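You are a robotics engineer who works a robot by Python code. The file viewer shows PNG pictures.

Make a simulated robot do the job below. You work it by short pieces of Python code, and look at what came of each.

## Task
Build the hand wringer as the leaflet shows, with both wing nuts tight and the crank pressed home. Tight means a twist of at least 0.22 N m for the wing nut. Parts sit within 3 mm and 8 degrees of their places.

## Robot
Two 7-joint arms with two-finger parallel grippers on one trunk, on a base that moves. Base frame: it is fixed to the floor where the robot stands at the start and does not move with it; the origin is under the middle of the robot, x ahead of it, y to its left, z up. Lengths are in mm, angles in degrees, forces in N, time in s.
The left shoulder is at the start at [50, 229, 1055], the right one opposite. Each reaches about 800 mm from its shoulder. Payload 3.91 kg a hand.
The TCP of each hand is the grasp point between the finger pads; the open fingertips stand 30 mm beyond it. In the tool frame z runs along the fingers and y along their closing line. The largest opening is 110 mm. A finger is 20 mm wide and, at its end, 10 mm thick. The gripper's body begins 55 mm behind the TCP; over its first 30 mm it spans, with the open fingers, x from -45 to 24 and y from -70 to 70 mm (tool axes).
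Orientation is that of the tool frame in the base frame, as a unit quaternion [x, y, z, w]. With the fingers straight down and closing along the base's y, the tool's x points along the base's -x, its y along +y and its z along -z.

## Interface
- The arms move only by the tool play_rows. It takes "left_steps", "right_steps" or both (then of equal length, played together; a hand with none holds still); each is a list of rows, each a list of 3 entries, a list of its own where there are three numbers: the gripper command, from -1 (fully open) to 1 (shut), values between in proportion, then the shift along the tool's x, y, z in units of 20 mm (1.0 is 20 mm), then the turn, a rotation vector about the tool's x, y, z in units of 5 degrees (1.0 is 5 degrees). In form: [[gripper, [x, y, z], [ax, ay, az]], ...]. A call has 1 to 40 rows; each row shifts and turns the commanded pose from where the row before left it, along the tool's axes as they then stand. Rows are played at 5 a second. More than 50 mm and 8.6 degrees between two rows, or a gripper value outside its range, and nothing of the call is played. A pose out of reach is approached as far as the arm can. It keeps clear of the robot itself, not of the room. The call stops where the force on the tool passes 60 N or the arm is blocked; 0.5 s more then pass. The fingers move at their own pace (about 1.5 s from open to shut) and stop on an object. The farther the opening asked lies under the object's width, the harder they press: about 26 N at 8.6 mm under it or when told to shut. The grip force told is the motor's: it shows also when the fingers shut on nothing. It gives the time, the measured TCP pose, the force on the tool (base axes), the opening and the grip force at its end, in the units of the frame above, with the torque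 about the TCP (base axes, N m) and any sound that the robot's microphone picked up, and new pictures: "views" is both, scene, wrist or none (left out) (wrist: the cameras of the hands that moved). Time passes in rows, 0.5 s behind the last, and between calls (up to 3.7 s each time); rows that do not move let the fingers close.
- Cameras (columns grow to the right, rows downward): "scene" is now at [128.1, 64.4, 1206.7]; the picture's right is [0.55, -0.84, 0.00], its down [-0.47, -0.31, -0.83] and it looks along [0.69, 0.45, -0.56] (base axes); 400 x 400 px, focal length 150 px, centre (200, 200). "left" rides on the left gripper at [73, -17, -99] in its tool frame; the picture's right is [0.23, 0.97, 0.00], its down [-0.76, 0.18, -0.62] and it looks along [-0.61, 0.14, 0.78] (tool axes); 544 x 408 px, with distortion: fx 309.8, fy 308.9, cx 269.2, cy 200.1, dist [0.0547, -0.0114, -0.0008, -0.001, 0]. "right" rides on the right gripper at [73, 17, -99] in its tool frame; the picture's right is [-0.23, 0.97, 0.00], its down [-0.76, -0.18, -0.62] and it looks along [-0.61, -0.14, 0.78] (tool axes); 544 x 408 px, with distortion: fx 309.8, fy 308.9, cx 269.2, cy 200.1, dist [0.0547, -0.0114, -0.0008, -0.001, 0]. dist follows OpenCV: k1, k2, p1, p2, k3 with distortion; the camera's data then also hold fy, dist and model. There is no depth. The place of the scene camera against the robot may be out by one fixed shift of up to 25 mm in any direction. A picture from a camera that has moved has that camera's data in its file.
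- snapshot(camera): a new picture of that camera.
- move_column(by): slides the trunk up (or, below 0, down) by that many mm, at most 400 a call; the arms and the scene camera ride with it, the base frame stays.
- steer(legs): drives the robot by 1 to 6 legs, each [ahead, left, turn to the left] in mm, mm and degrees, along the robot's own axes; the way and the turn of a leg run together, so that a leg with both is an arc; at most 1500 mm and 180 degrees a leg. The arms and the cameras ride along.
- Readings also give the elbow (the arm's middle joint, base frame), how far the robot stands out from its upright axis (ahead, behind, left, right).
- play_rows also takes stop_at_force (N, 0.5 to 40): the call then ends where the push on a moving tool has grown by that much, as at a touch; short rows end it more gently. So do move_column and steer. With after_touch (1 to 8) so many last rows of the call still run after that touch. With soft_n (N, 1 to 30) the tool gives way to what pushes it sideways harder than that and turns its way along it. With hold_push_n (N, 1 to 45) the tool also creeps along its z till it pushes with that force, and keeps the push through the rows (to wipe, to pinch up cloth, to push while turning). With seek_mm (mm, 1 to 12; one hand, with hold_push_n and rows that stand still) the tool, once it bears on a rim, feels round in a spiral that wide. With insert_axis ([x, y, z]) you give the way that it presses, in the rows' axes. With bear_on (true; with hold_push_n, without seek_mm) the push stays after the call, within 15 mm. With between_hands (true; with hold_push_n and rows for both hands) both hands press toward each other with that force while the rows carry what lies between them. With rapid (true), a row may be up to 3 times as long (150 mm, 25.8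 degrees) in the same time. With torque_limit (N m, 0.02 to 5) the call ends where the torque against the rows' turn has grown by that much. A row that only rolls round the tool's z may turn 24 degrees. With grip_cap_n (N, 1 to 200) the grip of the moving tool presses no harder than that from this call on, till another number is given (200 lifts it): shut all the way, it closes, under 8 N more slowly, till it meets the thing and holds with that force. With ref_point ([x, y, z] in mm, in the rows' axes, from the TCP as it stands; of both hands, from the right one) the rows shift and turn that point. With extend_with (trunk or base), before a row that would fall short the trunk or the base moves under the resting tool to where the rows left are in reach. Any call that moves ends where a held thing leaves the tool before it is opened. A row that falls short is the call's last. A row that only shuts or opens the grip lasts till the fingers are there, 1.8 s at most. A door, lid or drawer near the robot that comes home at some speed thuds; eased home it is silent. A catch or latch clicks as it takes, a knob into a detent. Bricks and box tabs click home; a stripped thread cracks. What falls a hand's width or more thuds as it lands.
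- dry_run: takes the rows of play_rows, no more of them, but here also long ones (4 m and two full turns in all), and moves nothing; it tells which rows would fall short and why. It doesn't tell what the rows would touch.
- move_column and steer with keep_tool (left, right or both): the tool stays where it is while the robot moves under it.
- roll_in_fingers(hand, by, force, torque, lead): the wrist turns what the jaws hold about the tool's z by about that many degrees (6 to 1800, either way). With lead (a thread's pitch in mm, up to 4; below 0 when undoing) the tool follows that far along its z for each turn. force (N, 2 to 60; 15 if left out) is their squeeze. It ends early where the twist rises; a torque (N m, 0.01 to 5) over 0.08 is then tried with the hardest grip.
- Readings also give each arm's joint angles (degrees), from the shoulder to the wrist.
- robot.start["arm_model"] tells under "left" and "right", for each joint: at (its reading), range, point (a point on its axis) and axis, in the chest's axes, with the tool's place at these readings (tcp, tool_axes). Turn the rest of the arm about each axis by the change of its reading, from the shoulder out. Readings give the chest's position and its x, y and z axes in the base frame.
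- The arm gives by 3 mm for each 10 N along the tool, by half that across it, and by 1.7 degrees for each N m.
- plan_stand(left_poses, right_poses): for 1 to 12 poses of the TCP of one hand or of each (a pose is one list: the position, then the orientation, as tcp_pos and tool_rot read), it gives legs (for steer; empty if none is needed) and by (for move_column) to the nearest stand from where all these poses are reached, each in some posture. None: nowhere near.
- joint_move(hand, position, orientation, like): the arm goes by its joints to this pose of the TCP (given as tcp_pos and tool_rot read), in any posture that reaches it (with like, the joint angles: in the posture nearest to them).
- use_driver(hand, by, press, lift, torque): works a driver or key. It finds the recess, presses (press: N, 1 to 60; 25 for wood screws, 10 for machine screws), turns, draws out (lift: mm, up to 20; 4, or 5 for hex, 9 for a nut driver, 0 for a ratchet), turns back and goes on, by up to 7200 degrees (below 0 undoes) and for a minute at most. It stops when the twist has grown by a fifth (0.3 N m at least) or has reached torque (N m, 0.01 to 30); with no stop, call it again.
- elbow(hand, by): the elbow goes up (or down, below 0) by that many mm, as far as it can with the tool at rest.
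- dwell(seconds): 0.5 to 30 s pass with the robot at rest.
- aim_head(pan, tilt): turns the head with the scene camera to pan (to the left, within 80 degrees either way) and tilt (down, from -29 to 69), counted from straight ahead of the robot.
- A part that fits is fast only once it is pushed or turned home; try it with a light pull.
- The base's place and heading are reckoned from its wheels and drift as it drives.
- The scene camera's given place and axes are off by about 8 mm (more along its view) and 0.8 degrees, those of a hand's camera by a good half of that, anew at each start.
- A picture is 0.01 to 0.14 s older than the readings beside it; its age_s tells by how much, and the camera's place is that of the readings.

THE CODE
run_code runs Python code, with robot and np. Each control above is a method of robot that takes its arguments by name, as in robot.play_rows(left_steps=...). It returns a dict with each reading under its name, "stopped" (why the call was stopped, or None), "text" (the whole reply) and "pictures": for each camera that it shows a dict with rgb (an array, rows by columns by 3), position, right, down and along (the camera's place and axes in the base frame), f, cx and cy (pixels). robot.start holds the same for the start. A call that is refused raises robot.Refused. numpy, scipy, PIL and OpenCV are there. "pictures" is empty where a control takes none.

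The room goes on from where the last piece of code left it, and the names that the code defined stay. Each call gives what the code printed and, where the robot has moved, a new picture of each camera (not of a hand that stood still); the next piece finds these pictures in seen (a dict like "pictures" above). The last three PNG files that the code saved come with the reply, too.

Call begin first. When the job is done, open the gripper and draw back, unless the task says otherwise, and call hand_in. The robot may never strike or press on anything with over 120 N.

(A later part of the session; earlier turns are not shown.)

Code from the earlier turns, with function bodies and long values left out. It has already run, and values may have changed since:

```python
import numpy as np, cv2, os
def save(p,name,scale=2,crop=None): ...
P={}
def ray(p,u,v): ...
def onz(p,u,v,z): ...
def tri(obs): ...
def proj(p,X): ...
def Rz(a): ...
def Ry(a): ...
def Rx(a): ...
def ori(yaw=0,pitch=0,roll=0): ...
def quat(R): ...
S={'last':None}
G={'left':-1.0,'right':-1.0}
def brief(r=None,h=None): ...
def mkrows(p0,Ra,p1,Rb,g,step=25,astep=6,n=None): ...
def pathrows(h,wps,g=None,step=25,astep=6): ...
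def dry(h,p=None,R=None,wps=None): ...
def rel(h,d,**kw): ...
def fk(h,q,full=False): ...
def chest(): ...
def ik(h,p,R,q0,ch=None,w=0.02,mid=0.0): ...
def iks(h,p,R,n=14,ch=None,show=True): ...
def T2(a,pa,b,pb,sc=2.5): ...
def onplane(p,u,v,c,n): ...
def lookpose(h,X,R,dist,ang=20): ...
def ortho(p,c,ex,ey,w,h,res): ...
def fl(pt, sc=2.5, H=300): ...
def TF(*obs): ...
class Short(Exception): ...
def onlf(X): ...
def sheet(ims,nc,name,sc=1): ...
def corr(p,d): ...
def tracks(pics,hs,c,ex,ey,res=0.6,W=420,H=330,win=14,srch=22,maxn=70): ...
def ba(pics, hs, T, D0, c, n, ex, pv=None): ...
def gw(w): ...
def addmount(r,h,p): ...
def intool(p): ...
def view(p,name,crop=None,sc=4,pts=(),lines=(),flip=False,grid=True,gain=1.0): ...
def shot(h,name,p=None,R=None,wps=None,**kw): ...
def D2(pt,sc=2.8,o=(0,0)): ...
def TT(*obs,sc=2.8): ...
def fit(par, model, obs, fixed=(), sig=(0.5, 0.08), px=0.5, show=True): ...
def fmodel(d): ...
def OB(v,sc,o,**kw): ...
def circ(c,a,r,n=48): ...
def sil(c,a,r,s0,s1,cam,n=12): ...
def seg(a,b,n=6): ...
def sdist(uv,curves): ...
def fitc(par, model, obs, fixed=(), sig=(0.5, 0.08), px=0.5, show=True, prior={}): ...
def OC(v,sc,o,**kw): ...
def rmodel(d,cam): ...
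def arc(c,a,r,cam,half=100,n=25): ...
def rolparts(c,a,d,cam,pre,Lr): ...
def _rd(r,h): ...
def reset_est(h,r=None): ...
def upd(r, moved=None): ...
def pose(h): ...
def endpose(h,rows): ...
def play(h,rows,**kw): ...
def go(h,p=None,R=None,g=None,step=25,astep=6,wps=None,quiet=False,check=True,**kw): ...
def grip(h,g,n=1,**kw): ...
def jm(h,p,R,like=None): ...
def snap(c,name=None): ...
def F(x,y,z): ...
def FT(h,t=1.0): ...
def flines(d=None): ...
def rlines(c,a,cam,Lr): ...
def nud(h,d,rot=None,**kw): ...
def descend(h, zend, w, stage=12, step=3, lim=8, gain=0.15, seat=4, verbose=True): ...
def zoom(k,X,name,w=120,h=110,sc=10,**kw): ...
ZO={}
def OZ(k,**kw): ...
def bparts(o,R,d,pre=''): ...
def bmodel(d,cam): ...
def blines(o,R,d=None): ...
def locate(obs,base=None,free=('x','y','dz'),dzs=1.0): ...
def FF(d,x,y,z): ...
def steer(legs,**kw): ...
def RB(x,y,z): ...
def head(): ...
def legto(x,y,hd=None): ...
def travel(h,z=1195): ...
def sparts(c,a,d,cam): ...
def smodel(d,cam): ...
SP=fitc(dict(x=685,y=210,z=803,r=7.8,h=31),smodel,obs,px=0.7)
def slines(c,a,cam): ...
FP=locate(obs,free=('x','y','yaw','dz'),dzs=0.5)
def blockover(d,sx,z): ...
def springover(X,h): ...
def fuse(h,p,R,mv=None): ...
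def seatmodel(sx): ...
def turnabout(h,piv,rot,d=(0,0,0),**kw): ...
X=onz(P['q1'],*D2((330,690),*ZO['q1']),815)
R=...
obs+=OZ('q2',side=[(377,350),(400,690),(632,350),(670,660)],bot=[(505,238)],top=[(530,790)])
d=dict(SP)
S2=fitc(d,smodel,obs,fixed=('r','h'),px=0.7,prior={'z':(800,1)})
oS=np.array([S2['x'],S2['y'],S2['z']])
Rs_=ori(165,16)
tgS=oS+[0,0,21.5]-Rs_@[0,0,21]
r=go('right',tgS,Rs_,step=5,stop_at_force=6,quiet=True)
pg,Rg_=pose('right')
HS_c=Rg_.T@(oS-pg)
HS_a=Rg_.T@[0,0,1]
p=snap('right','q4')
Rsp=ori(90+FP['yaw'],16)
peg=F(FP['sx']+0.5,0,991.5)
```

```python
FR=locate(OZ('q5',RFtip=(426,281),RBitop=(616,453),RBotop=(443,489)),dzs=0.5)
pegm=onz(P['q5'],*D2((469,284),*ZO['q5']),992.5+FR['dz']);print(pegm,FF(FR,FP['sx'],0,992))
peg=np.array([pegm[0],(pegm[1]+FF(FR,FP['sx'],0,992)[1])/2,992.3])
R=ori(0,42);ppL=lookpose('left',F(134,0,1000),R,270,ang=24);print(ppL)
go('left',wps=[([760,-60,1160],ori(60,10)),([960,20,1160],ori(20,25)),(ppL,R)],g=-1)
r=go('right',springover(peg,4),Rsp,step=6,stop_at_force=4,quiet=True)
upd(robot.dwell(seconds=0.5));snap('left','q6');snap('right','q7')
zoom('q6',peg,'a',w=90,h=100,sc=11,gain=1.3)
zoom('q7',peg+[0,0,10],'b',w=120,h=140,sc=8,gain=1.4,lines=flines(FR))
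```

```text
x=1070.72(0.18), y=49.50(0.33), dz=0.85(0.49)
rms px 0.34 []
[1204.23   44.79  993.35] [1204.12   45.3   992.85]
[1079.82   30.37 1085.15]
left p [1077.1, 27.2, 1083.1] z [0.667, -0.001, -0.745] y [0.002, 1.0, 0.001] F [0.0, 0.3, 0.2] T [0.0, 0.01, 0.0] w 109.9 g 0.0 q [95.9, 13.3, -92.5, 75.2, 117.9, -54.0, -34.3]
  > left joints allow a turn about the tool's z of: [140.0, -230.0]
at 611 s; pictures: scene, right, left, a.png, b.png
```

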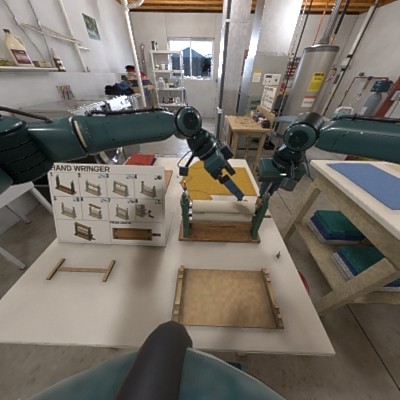

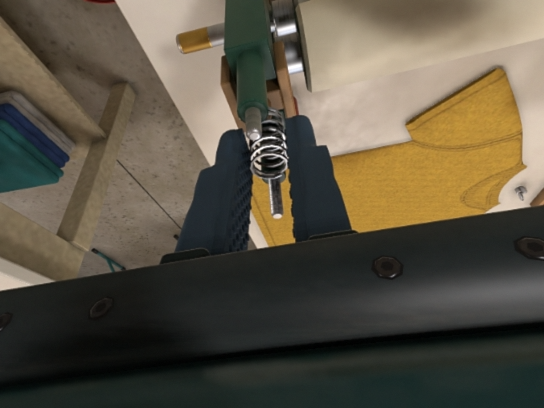

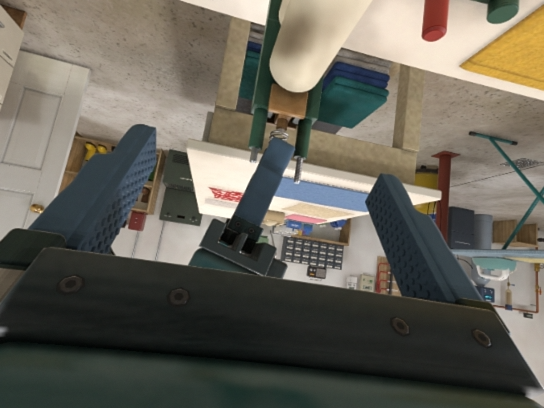

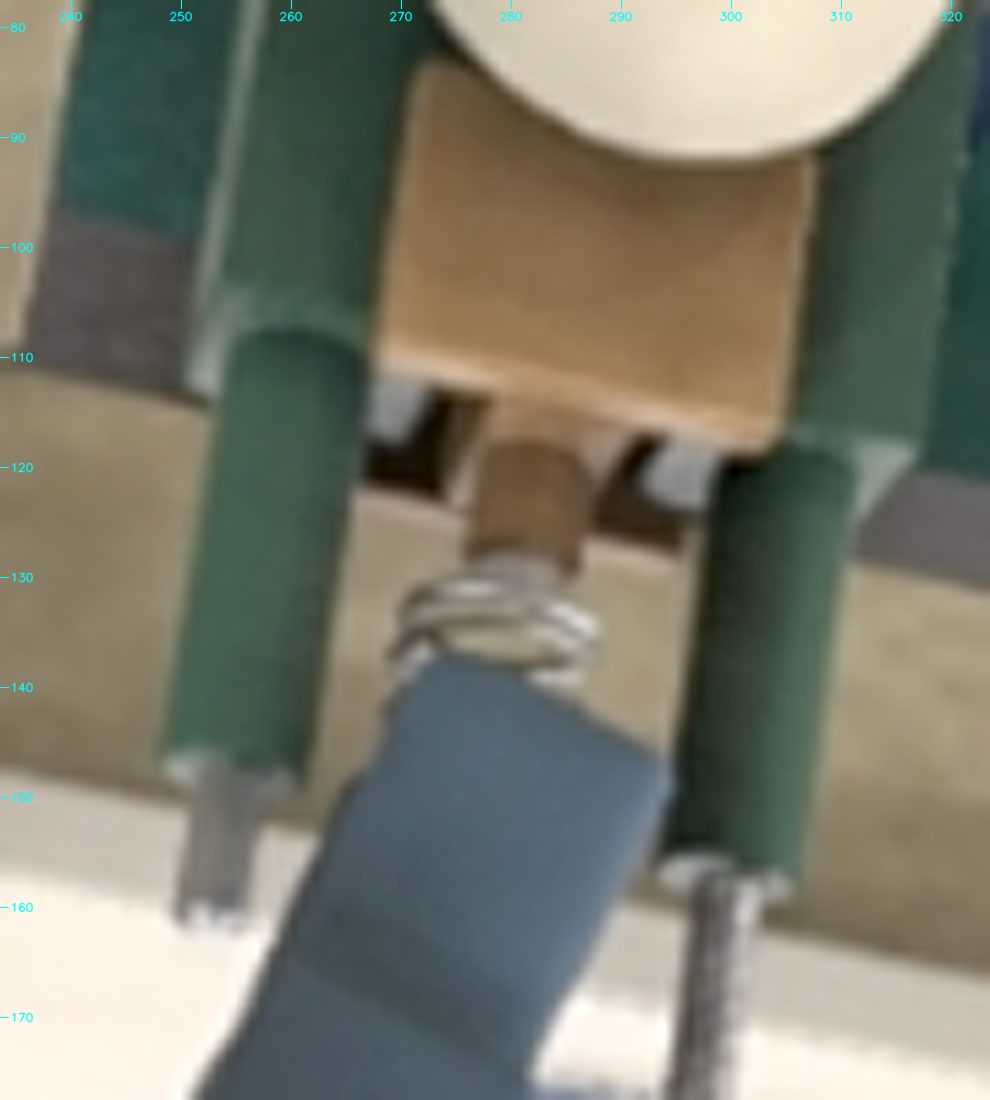

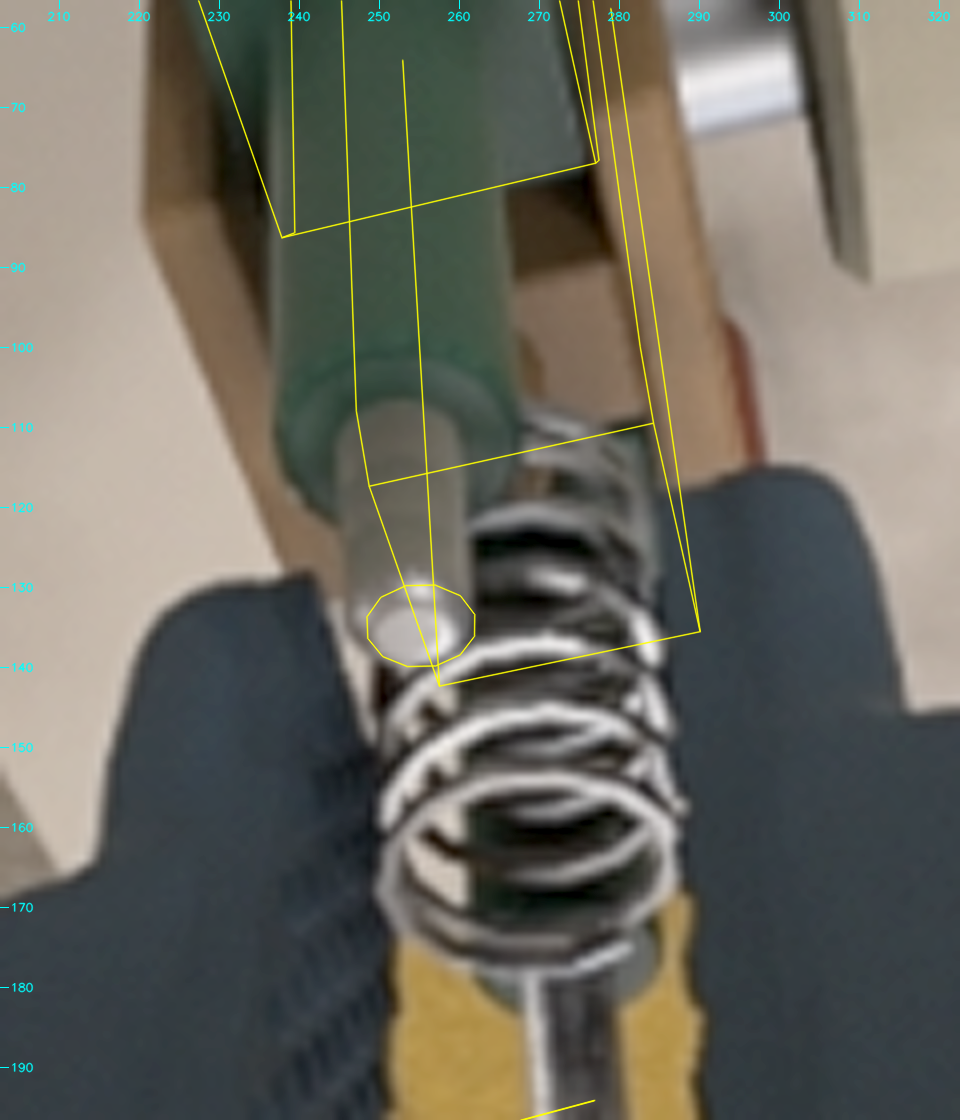

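```python
nud('right',[0.4,1.2,-1]);z0=pose('right')[0][2];print(FT('right'))
ok=descend('right',z0-9,0,stage=3,step=1,lim=4,seat=2);print(ok)
if ok is False: print(descend('right',z0-16,0,stage=1.2,step=0.6,lim=4,seat=1.5))
snap('left','q6');zoom('q6',peg,'a',w=90,h=100,sc=11,gain=1.3);print(z0-pose('right')[0][2])
```

```text
(array([ 0.4,  1.5, -0.1]), array([0.03, 0.06, 0.02]))
[1203.81   40.45 1035.2 ] F [0.4 0.6 0. ] T [ 0.    0.   -0.01] 
[1203.93   40.34 1032.16] F [-0.3 -0.5 -0.4] T [0.04 0.02 0.01] 
[1203.99   40.38 1029.11] F [-0.3 -0.1 -1. ] T [ 0.01 -0.02  0.03] 
False
[1204.12   40.34 1027.85] F [-0.5 -0.4 -0.4] T [-0.01  0.   -0.02] 
[1204.06   40.27 1026.6 ] F [0.9 0.4 0.5] T [0.   0.04 0.02] 
[1204.04   40.25 1025.44] F [-0.7  0.3  1.2] T [-0.02 -0.01 -0.05] 
[1204.01   40.2  1024.4 ] F [ 0.5 -0.5  4.8] T [-0.01 -0.02 -0.03] 
True
13.514153904201748
at 622 s; pictures: scene, right, a.png
```

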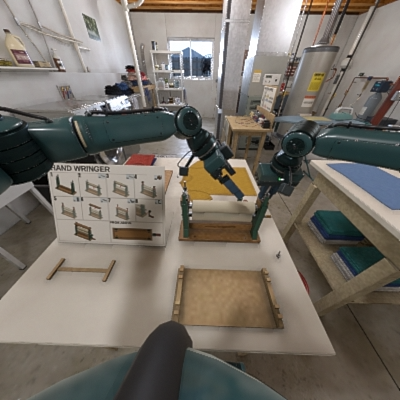

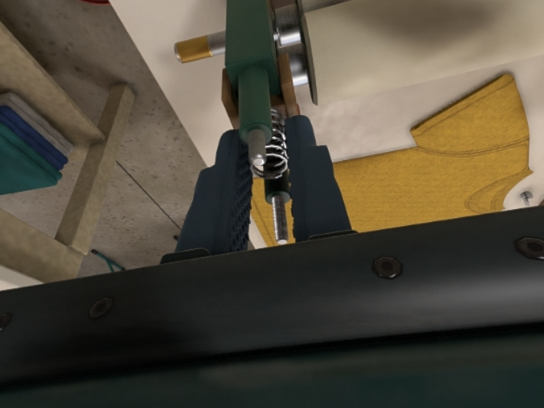

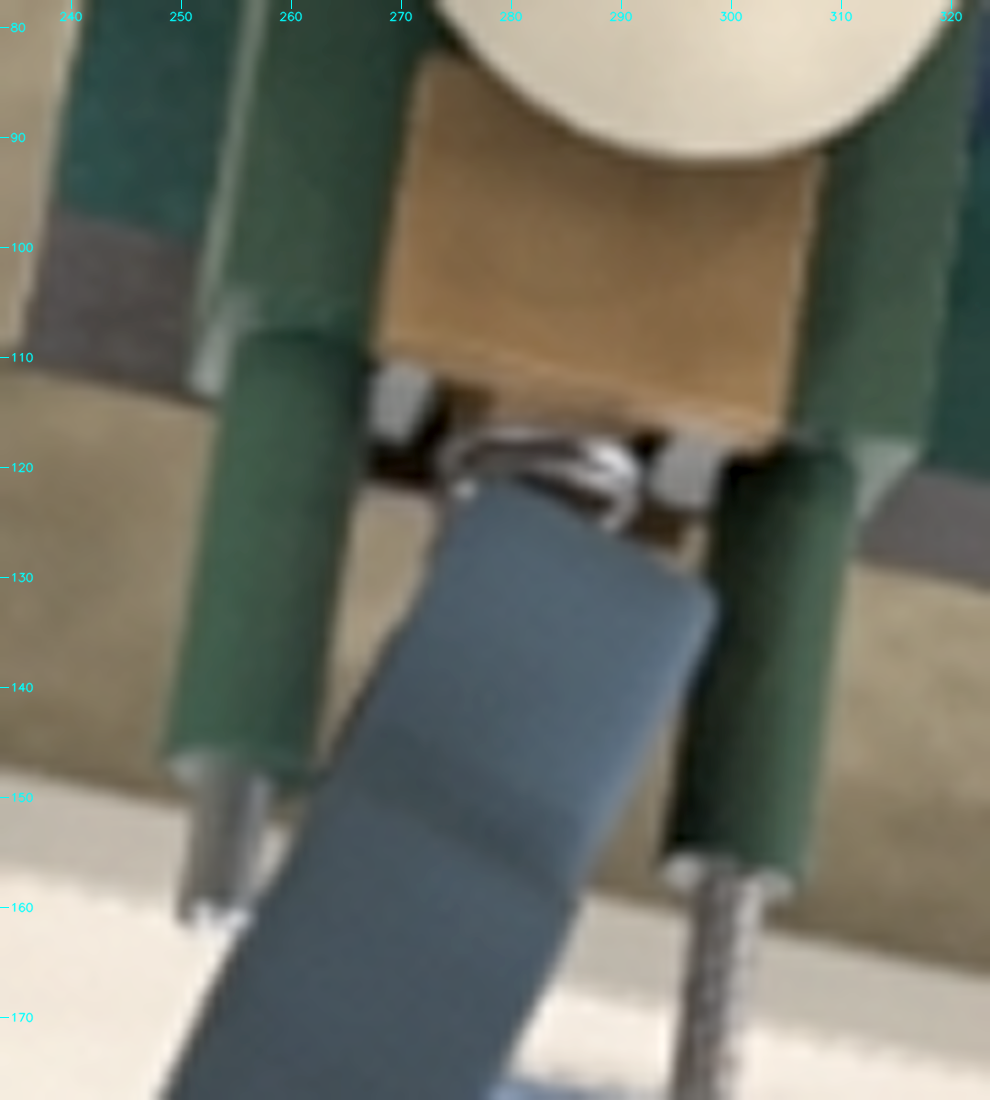

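```python
nud('right',[0,0,0.7])
grip('right',gw(29),4)
rel('right',[0,0,75],step=8,quiet=True)
snap('left','q8');snap('right','q9');zoom('q8',peg,'a',w=90,h=100,sc=11,gain=1.3);zoom('q9',peg+[0,0,10],'b',w=120,h=140,sc=8,gain=1.4)
```

```text
at 626 s; pictures: scene, right, a.png, b.png
```

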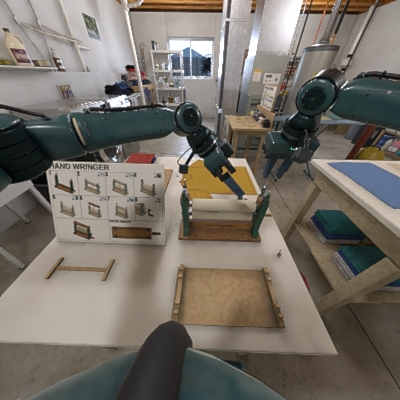

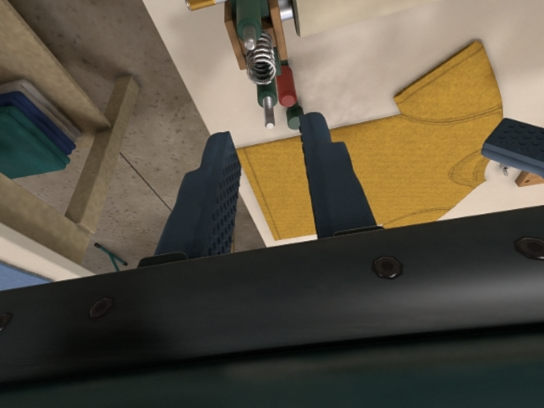

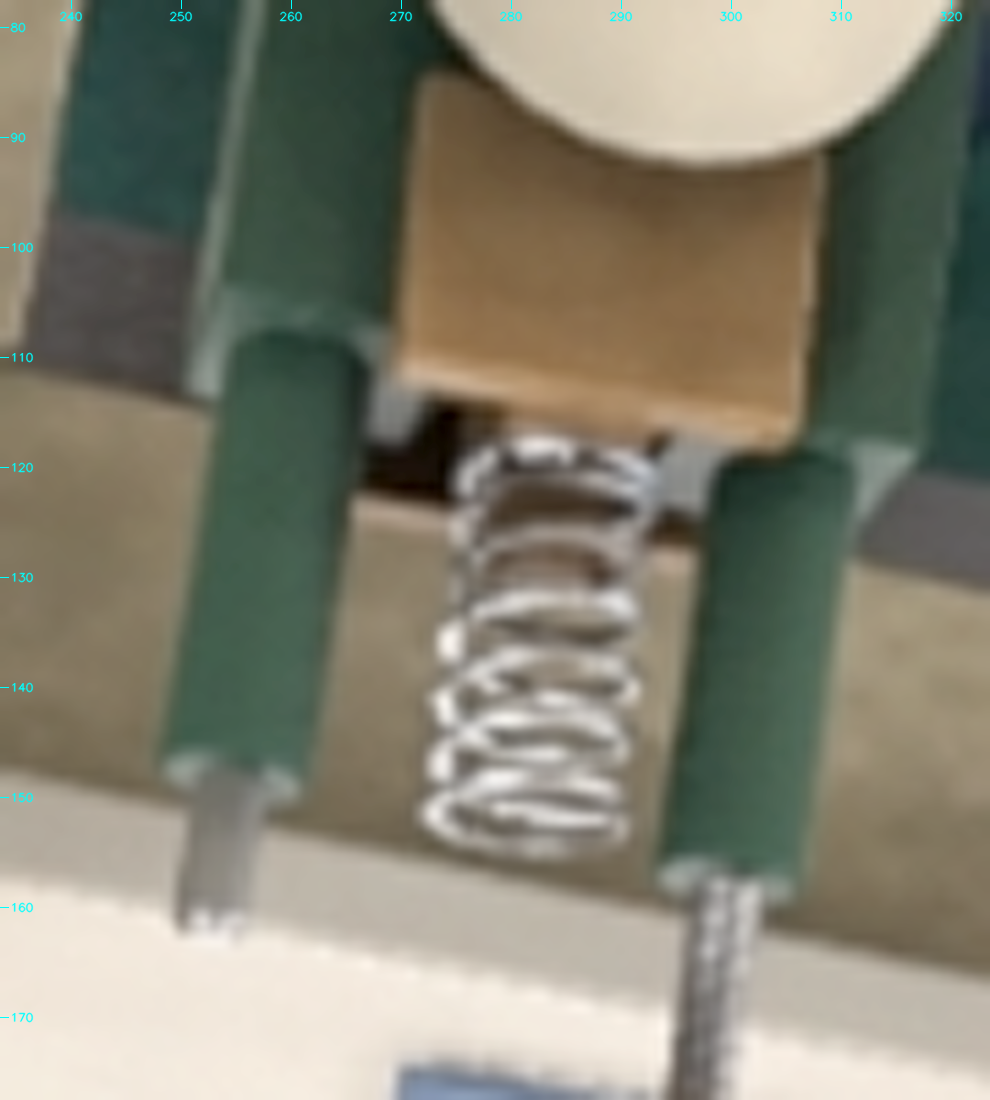

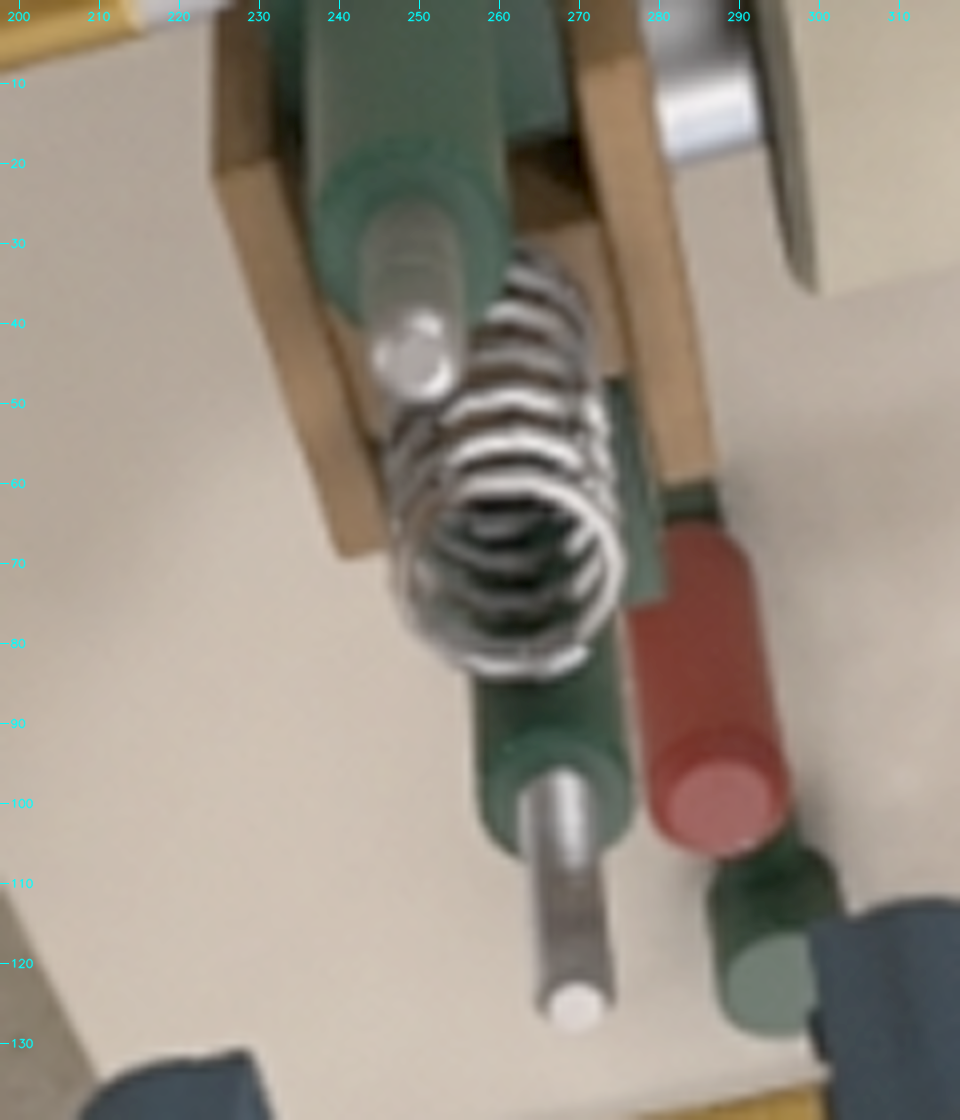

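```python
Rq=ori(90+FP['yaw'],8)
a=onz(P['q9'],*D2((213,177),*ZO['q9']),984.3);b=onz(P['q9'],*D2((645,55),*ZO['q9']),984.3);print(a,b)
tip=np.array([(a[0]+b[0])/2+0.5,peg[1]+1.5,977.5]);tg=tip-Rq@[0,0,30]
go('right',tg+[0,0,70],Rq,g=gw(44),quiet=True);grip('right',gw(44),2)
r=go('right',tg,Rq,step=5,stop_at_force=4,quiet=True);print(r['stopped'])
snap('right','q9');zoom('q9',peg,'b',w=140,h=160,sc=7,gain=1.4)
```

```text
[1220.32   32.28  984.3 ] [1188.71   32.97  984.3 ]
None
at 631 s; pictures: scene, right, b.png
```

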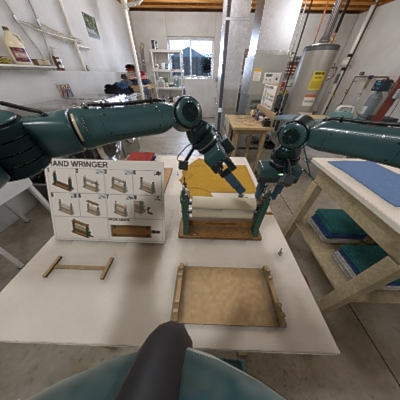

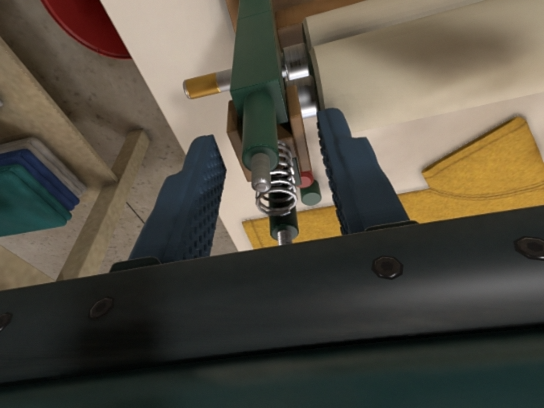

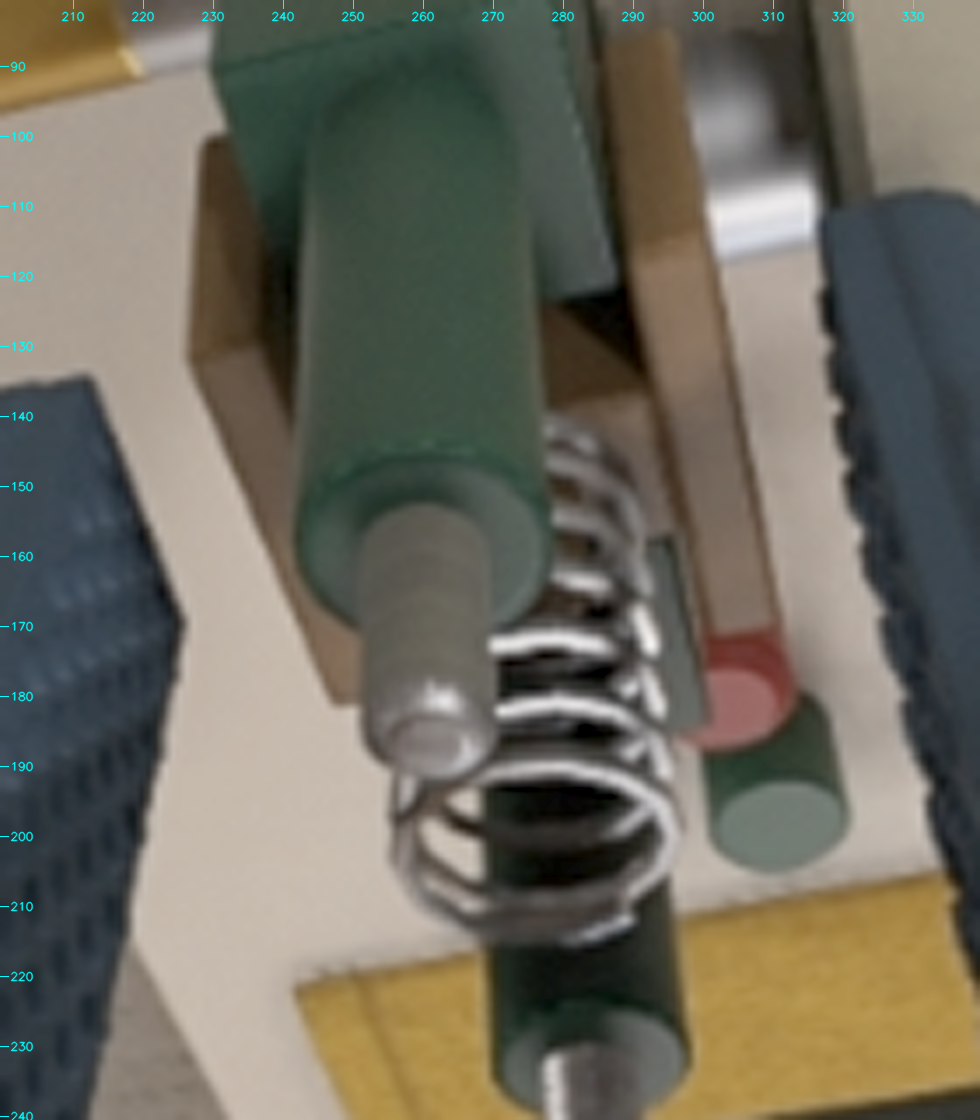

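```python
a=onz(P['q9'],*D2((187,360),*ZO['q9']),984.3);b=onz(P['q9'],*D2((709,236),*ZO['q9']),984.3);pl,Rl=pose('right')
off=((a+b)/2-pl)@Rl[:,1];print(a,b,off)
nud('right',Rl[:,1]*off*0.8)
grip('right',1,6,grip_cap_n=10);print(FT('right'),S['last']['right_width'])
nud('right',[0,0,1.0]);print(FT('right'))
pl,Rl=pose('right');piv=pl+Rl@[0,0,30];piv[2]=976
turnabout('right',piv,[4.0,0,0],astep=0.8);print(FT('right'))
z0=pose('right')[0][2]
print(descend('right',z0-2.5,0,stage=0.7,step=0.7,lim=5,seat=1.3))
grip('right',gw(44),4)
rel('right',[0,0,85],step=8,quiet=True)
snap('left','q8');zoom('q8',peg,'a',w=90,h=100,sc=11,gain=1.3)
```

```text
[1219.1    31.58  984.3 ] [1188.07   31.98  984.3 ] 1.0009898031490705
(array([0.1, 0.5, 0.3]), array([-0.04,  0.  , -0.04])) 31.4
(array([-0.8, -0.5, -0.3]), array([-0.04, -0.03,  0.03]))
(array([ 0.8, -1.5,  0.6]), array([-0.09,  0.02,  0.02]))
[1204.15   39.86 1006.89] F [-0.2 -0.9  0. ] T [-0.02 -0.02  0.01] 
[1204.17   39.83 1006.22] F [0.5 0.2 1. ] T [ 0.02 -0.01 -0.01] 
[1204.2    39.78 1005.6 ] F [0.9 0.4 1.1] T [ 0.02  0.01 -0.01] 
[1204.22   39.75 1005.21] F [ 0.1 -0.5  1.9] T [0.06 0.02 0.02] 
True
at 647 s; pictures: scene, right, a.png
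```

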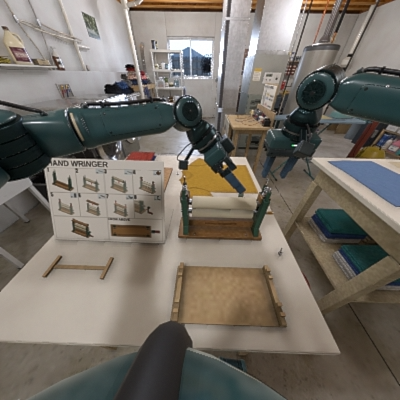

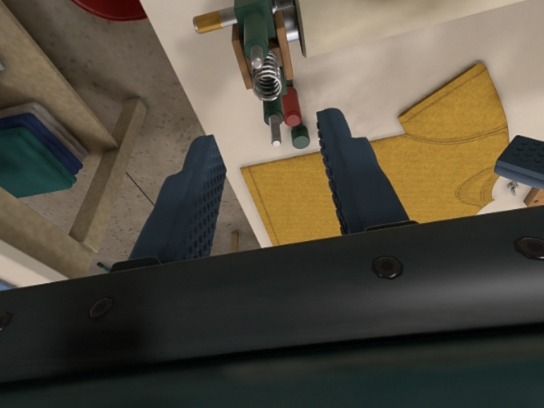

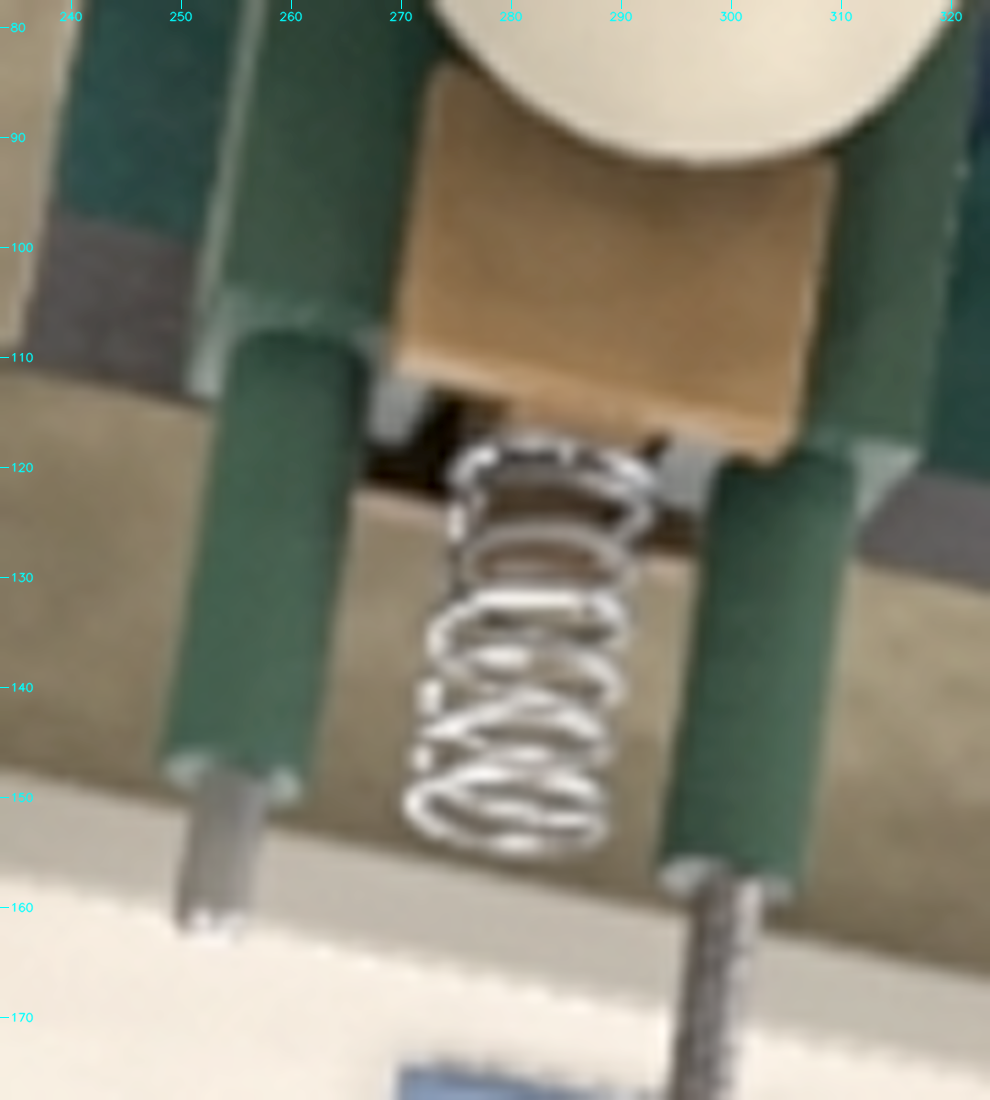

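```python
go('left',wps=[([1000,0,1170],ori(20,20)),(RB(400,250,1195),ori(head(),0))],quiet=True)
G['right']=-1;travel('right');brief()
steer([legto(965,-670),[0,0,-head()-1]])
steer([legto(60,-640)])
steer([legto(70,330)])
view(S['last']['pictures']['scene'],'a',None,2.5,pts=[[829,498,810],[760,410,816]])
```

```text
left p [721.1, -80.5, 1193.4] z [0.001, 0.001, -1.0] y [-1.0, 0.024, -0.001] F [0.3, 0.6, 0.3] T [0.01, 0.01, -0.01] w 109.9 g 0.0 q [141.0, 51.1, -116.3, 103.6, 122.8, -98.0, 47.6]
right p [1222.6, -91.7, 1197.0] z [0.004, 0.001, -1.0] y [-1.0, 0.025, -0.004] F [-0.5, 0.2, -0.6] T [0.01, 0.01, 0.0] w 110.0 g 0.1 q [122.4, 53.4, -91.6, 103.3, 115.0, -109.0, 53.9]
  > right joints allow a turn about the tool's z of: [120.0, -220.0]
base [964.9, -663.7, -1.0] chest [966.9, -663.5, 1174.5] None
base [67.5, -639.4, -1.6] chest [65.0, -640.7, 1174.2] None
base [65.6, 329.8, -0.9] chest [67.8, 330.1, 1174.6] None
at 672 s; pictures: scene, right, left, a.png
```

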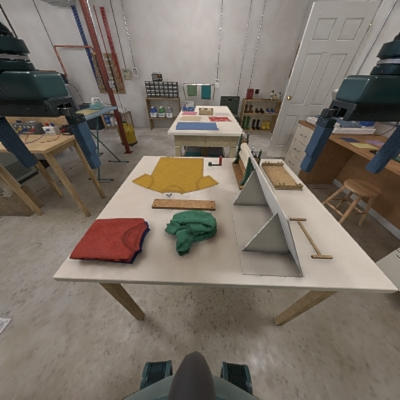

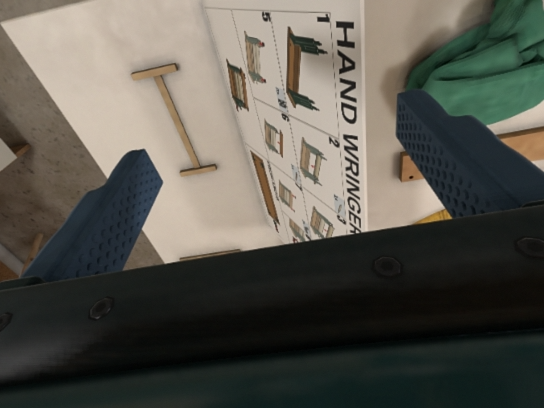

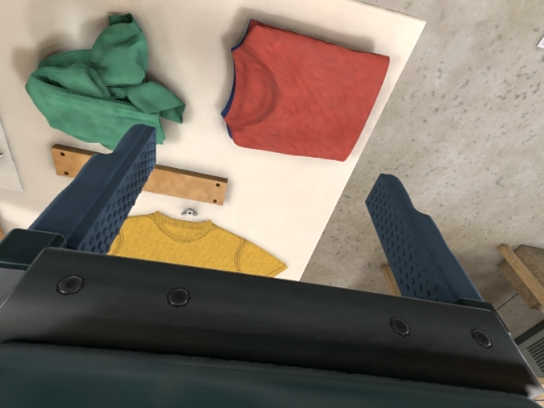

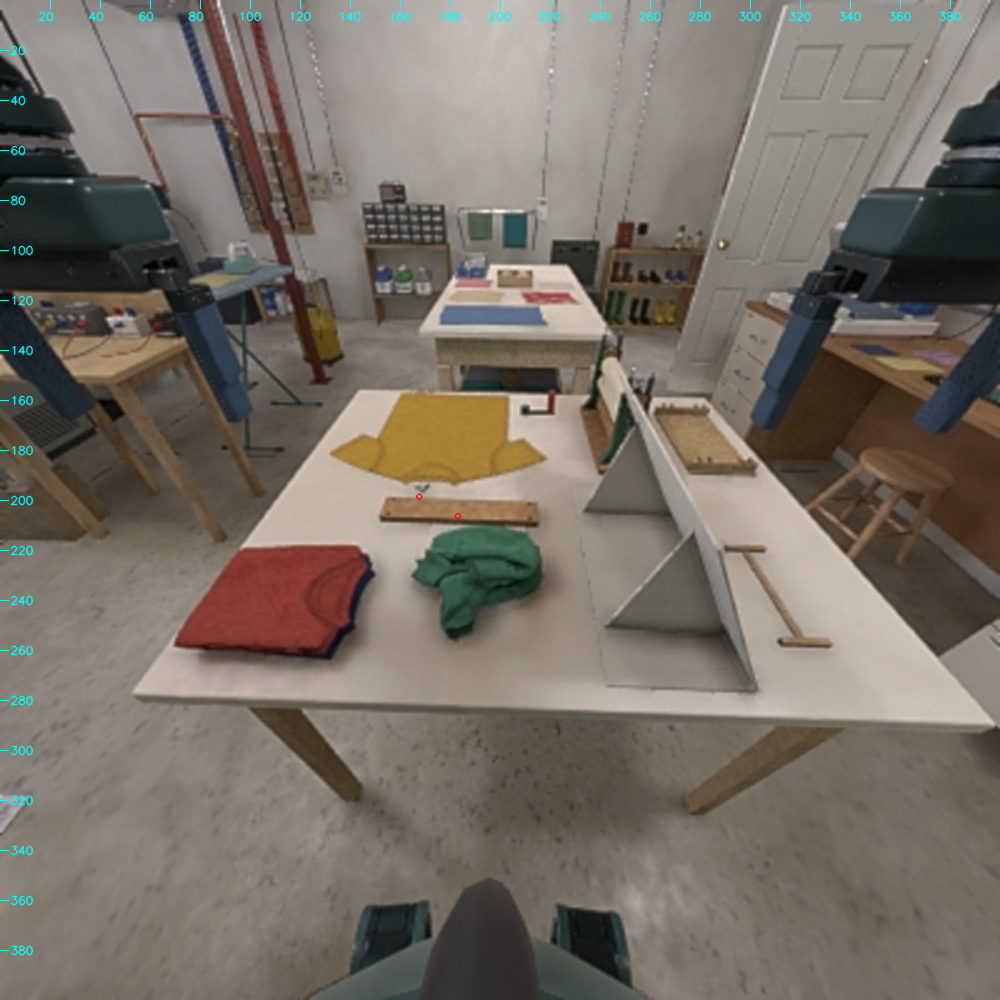

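```python
m=snap('left');e=onz(m,400,13,800);X=onz(m,189,213,806);print(e,onz(m,360,3,800),X)
steer([legto(e[0]-170,X[1]-190)])
m=snap('left');print(proj(m,X))
R=ori(-10,20);pp=lookpose('left',X,R,185,ang=24);print(pp)
shot('left','n1',wps=[([750,500,1020],ori(-5,10)),(pp,R)]);brief(h='left')
view(P['n1'],'a',(170,40,390,220),6)
```

```text
[419.56 749.7  800.  ] [419.71 692.04 800.  ] [842.48 487.03 806.  ]
base [249.0, 295.1, -0.8] chest [249.9, 298.2, 1174.6] None
[[214.2  139.79]]
[816.82 486.18 870.05]
left p [815.2, 487.4, 869.0] z [0.335, -0.06, -0.94] y [0.178, 0.984, 0.001] F [0.5, -0.1, 0.3] T [0.01, 0.04, -0.03] w 109.9 g 0.0 q [98.4, 34.4, -125.4, 88.1, 81.5, -45.7, 50.4]
at 678 s; pictures: scene, right, left, a.png
```

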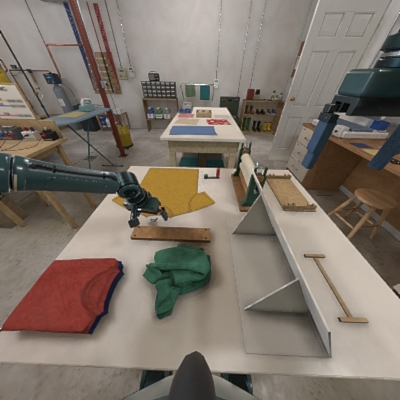

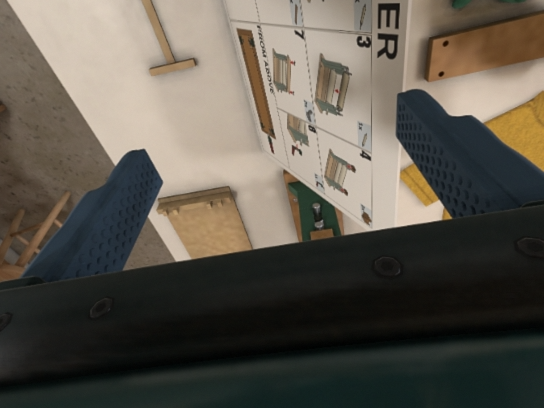

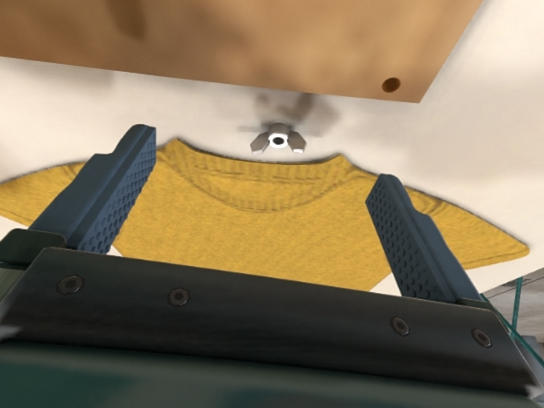

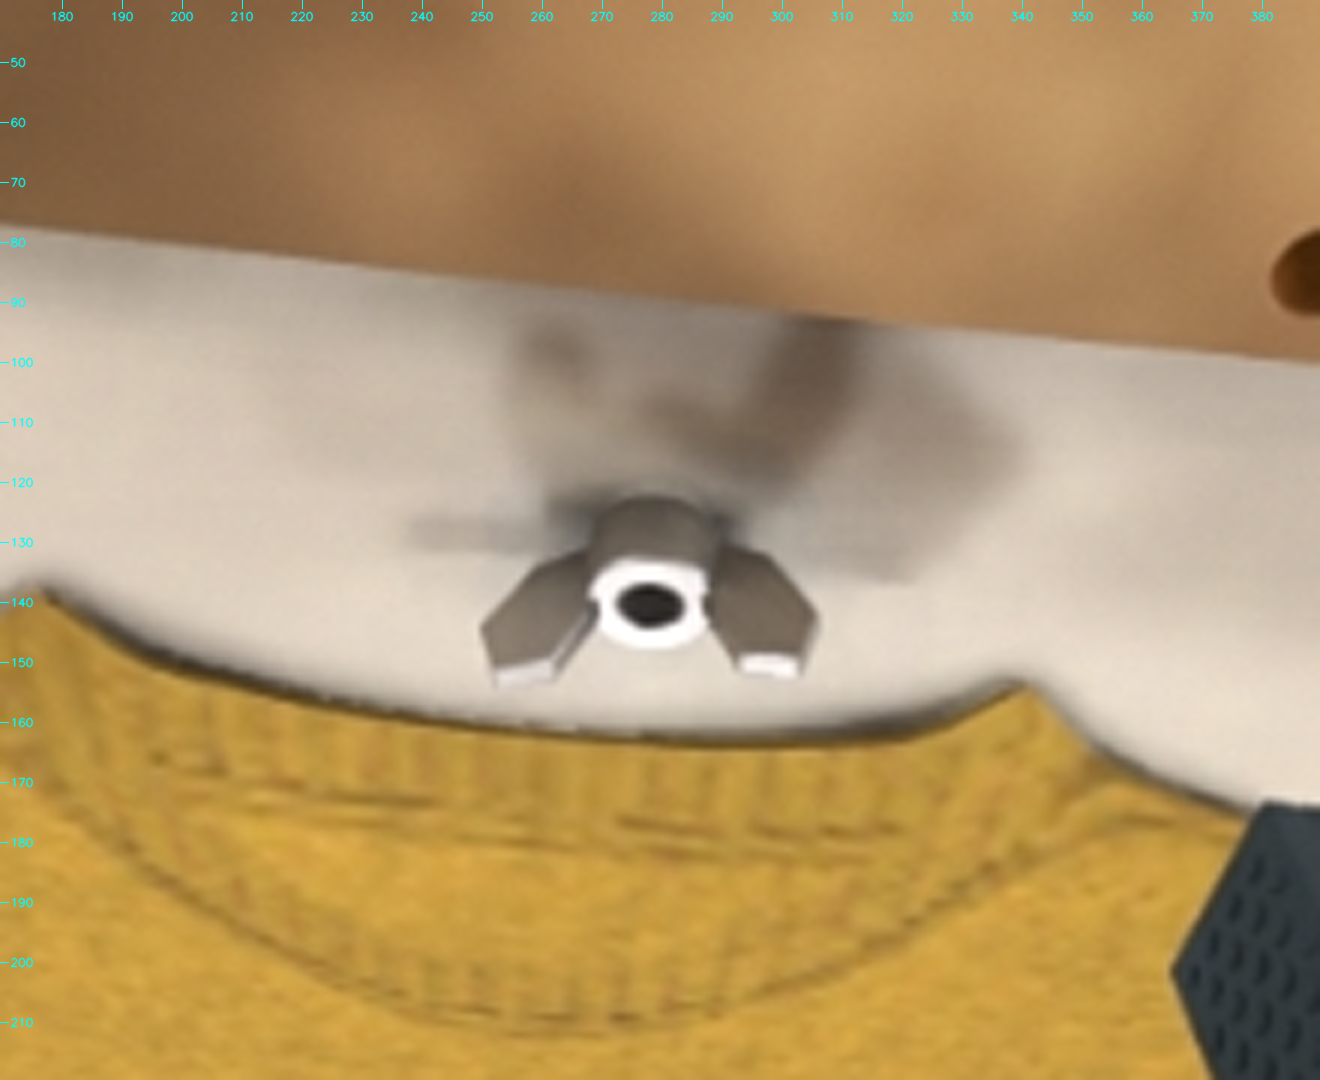

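```python
X=onz(P['n1'],*D2((650,606),6,(170,40)),808);print(X)
R=ori(-10,-8);shot('left','n2',wps=[([830,488,900],ori(-10,5)),(lookpose('left',X,R,190,ang=22),R)]);brief(h='left')
R=ori(-88,15);shot('left','n3',wps=[([840,495,900],ori(-50,5)),(lookpose('left',X,R,185,ang=24),R)]);brief(h='left')
zoom('n1',X,'a',w=80,h=60,sc=14);zoom('n2',X,'b',w=80,h=60,sc=14);zoom('n3',X,'c',w=80,h=70,sc=14)
```

```text
[840.89 488.6  808.  ]
left p [853.5, 479.9, 883.3] z [-0.134, 0.024, -0.991] y [0.172, 0.985, 0.0] F [0.2, 0.5, -0.6] T [-0.04, -0.01, -0.02] w 109.9 g 0.0 q [87.7, 13.1, -115.4, 38.8, 111.3, -79.8, 13.5]
left p [836.6, 507.7, 875.3] z [0.015, -0.256, -0.966] y [0.999, 0.038, 0.005] F [0.6, 0.7, 0.3] T [-0.02, 0.02, 0.01] w 109.9 g 0.0 q [85.1, 33.2, -105.2, 61.5, 109.1, -65.0, -64.3]
at 684 s; pictures: scene, left, a.png, b.png, c.png
```

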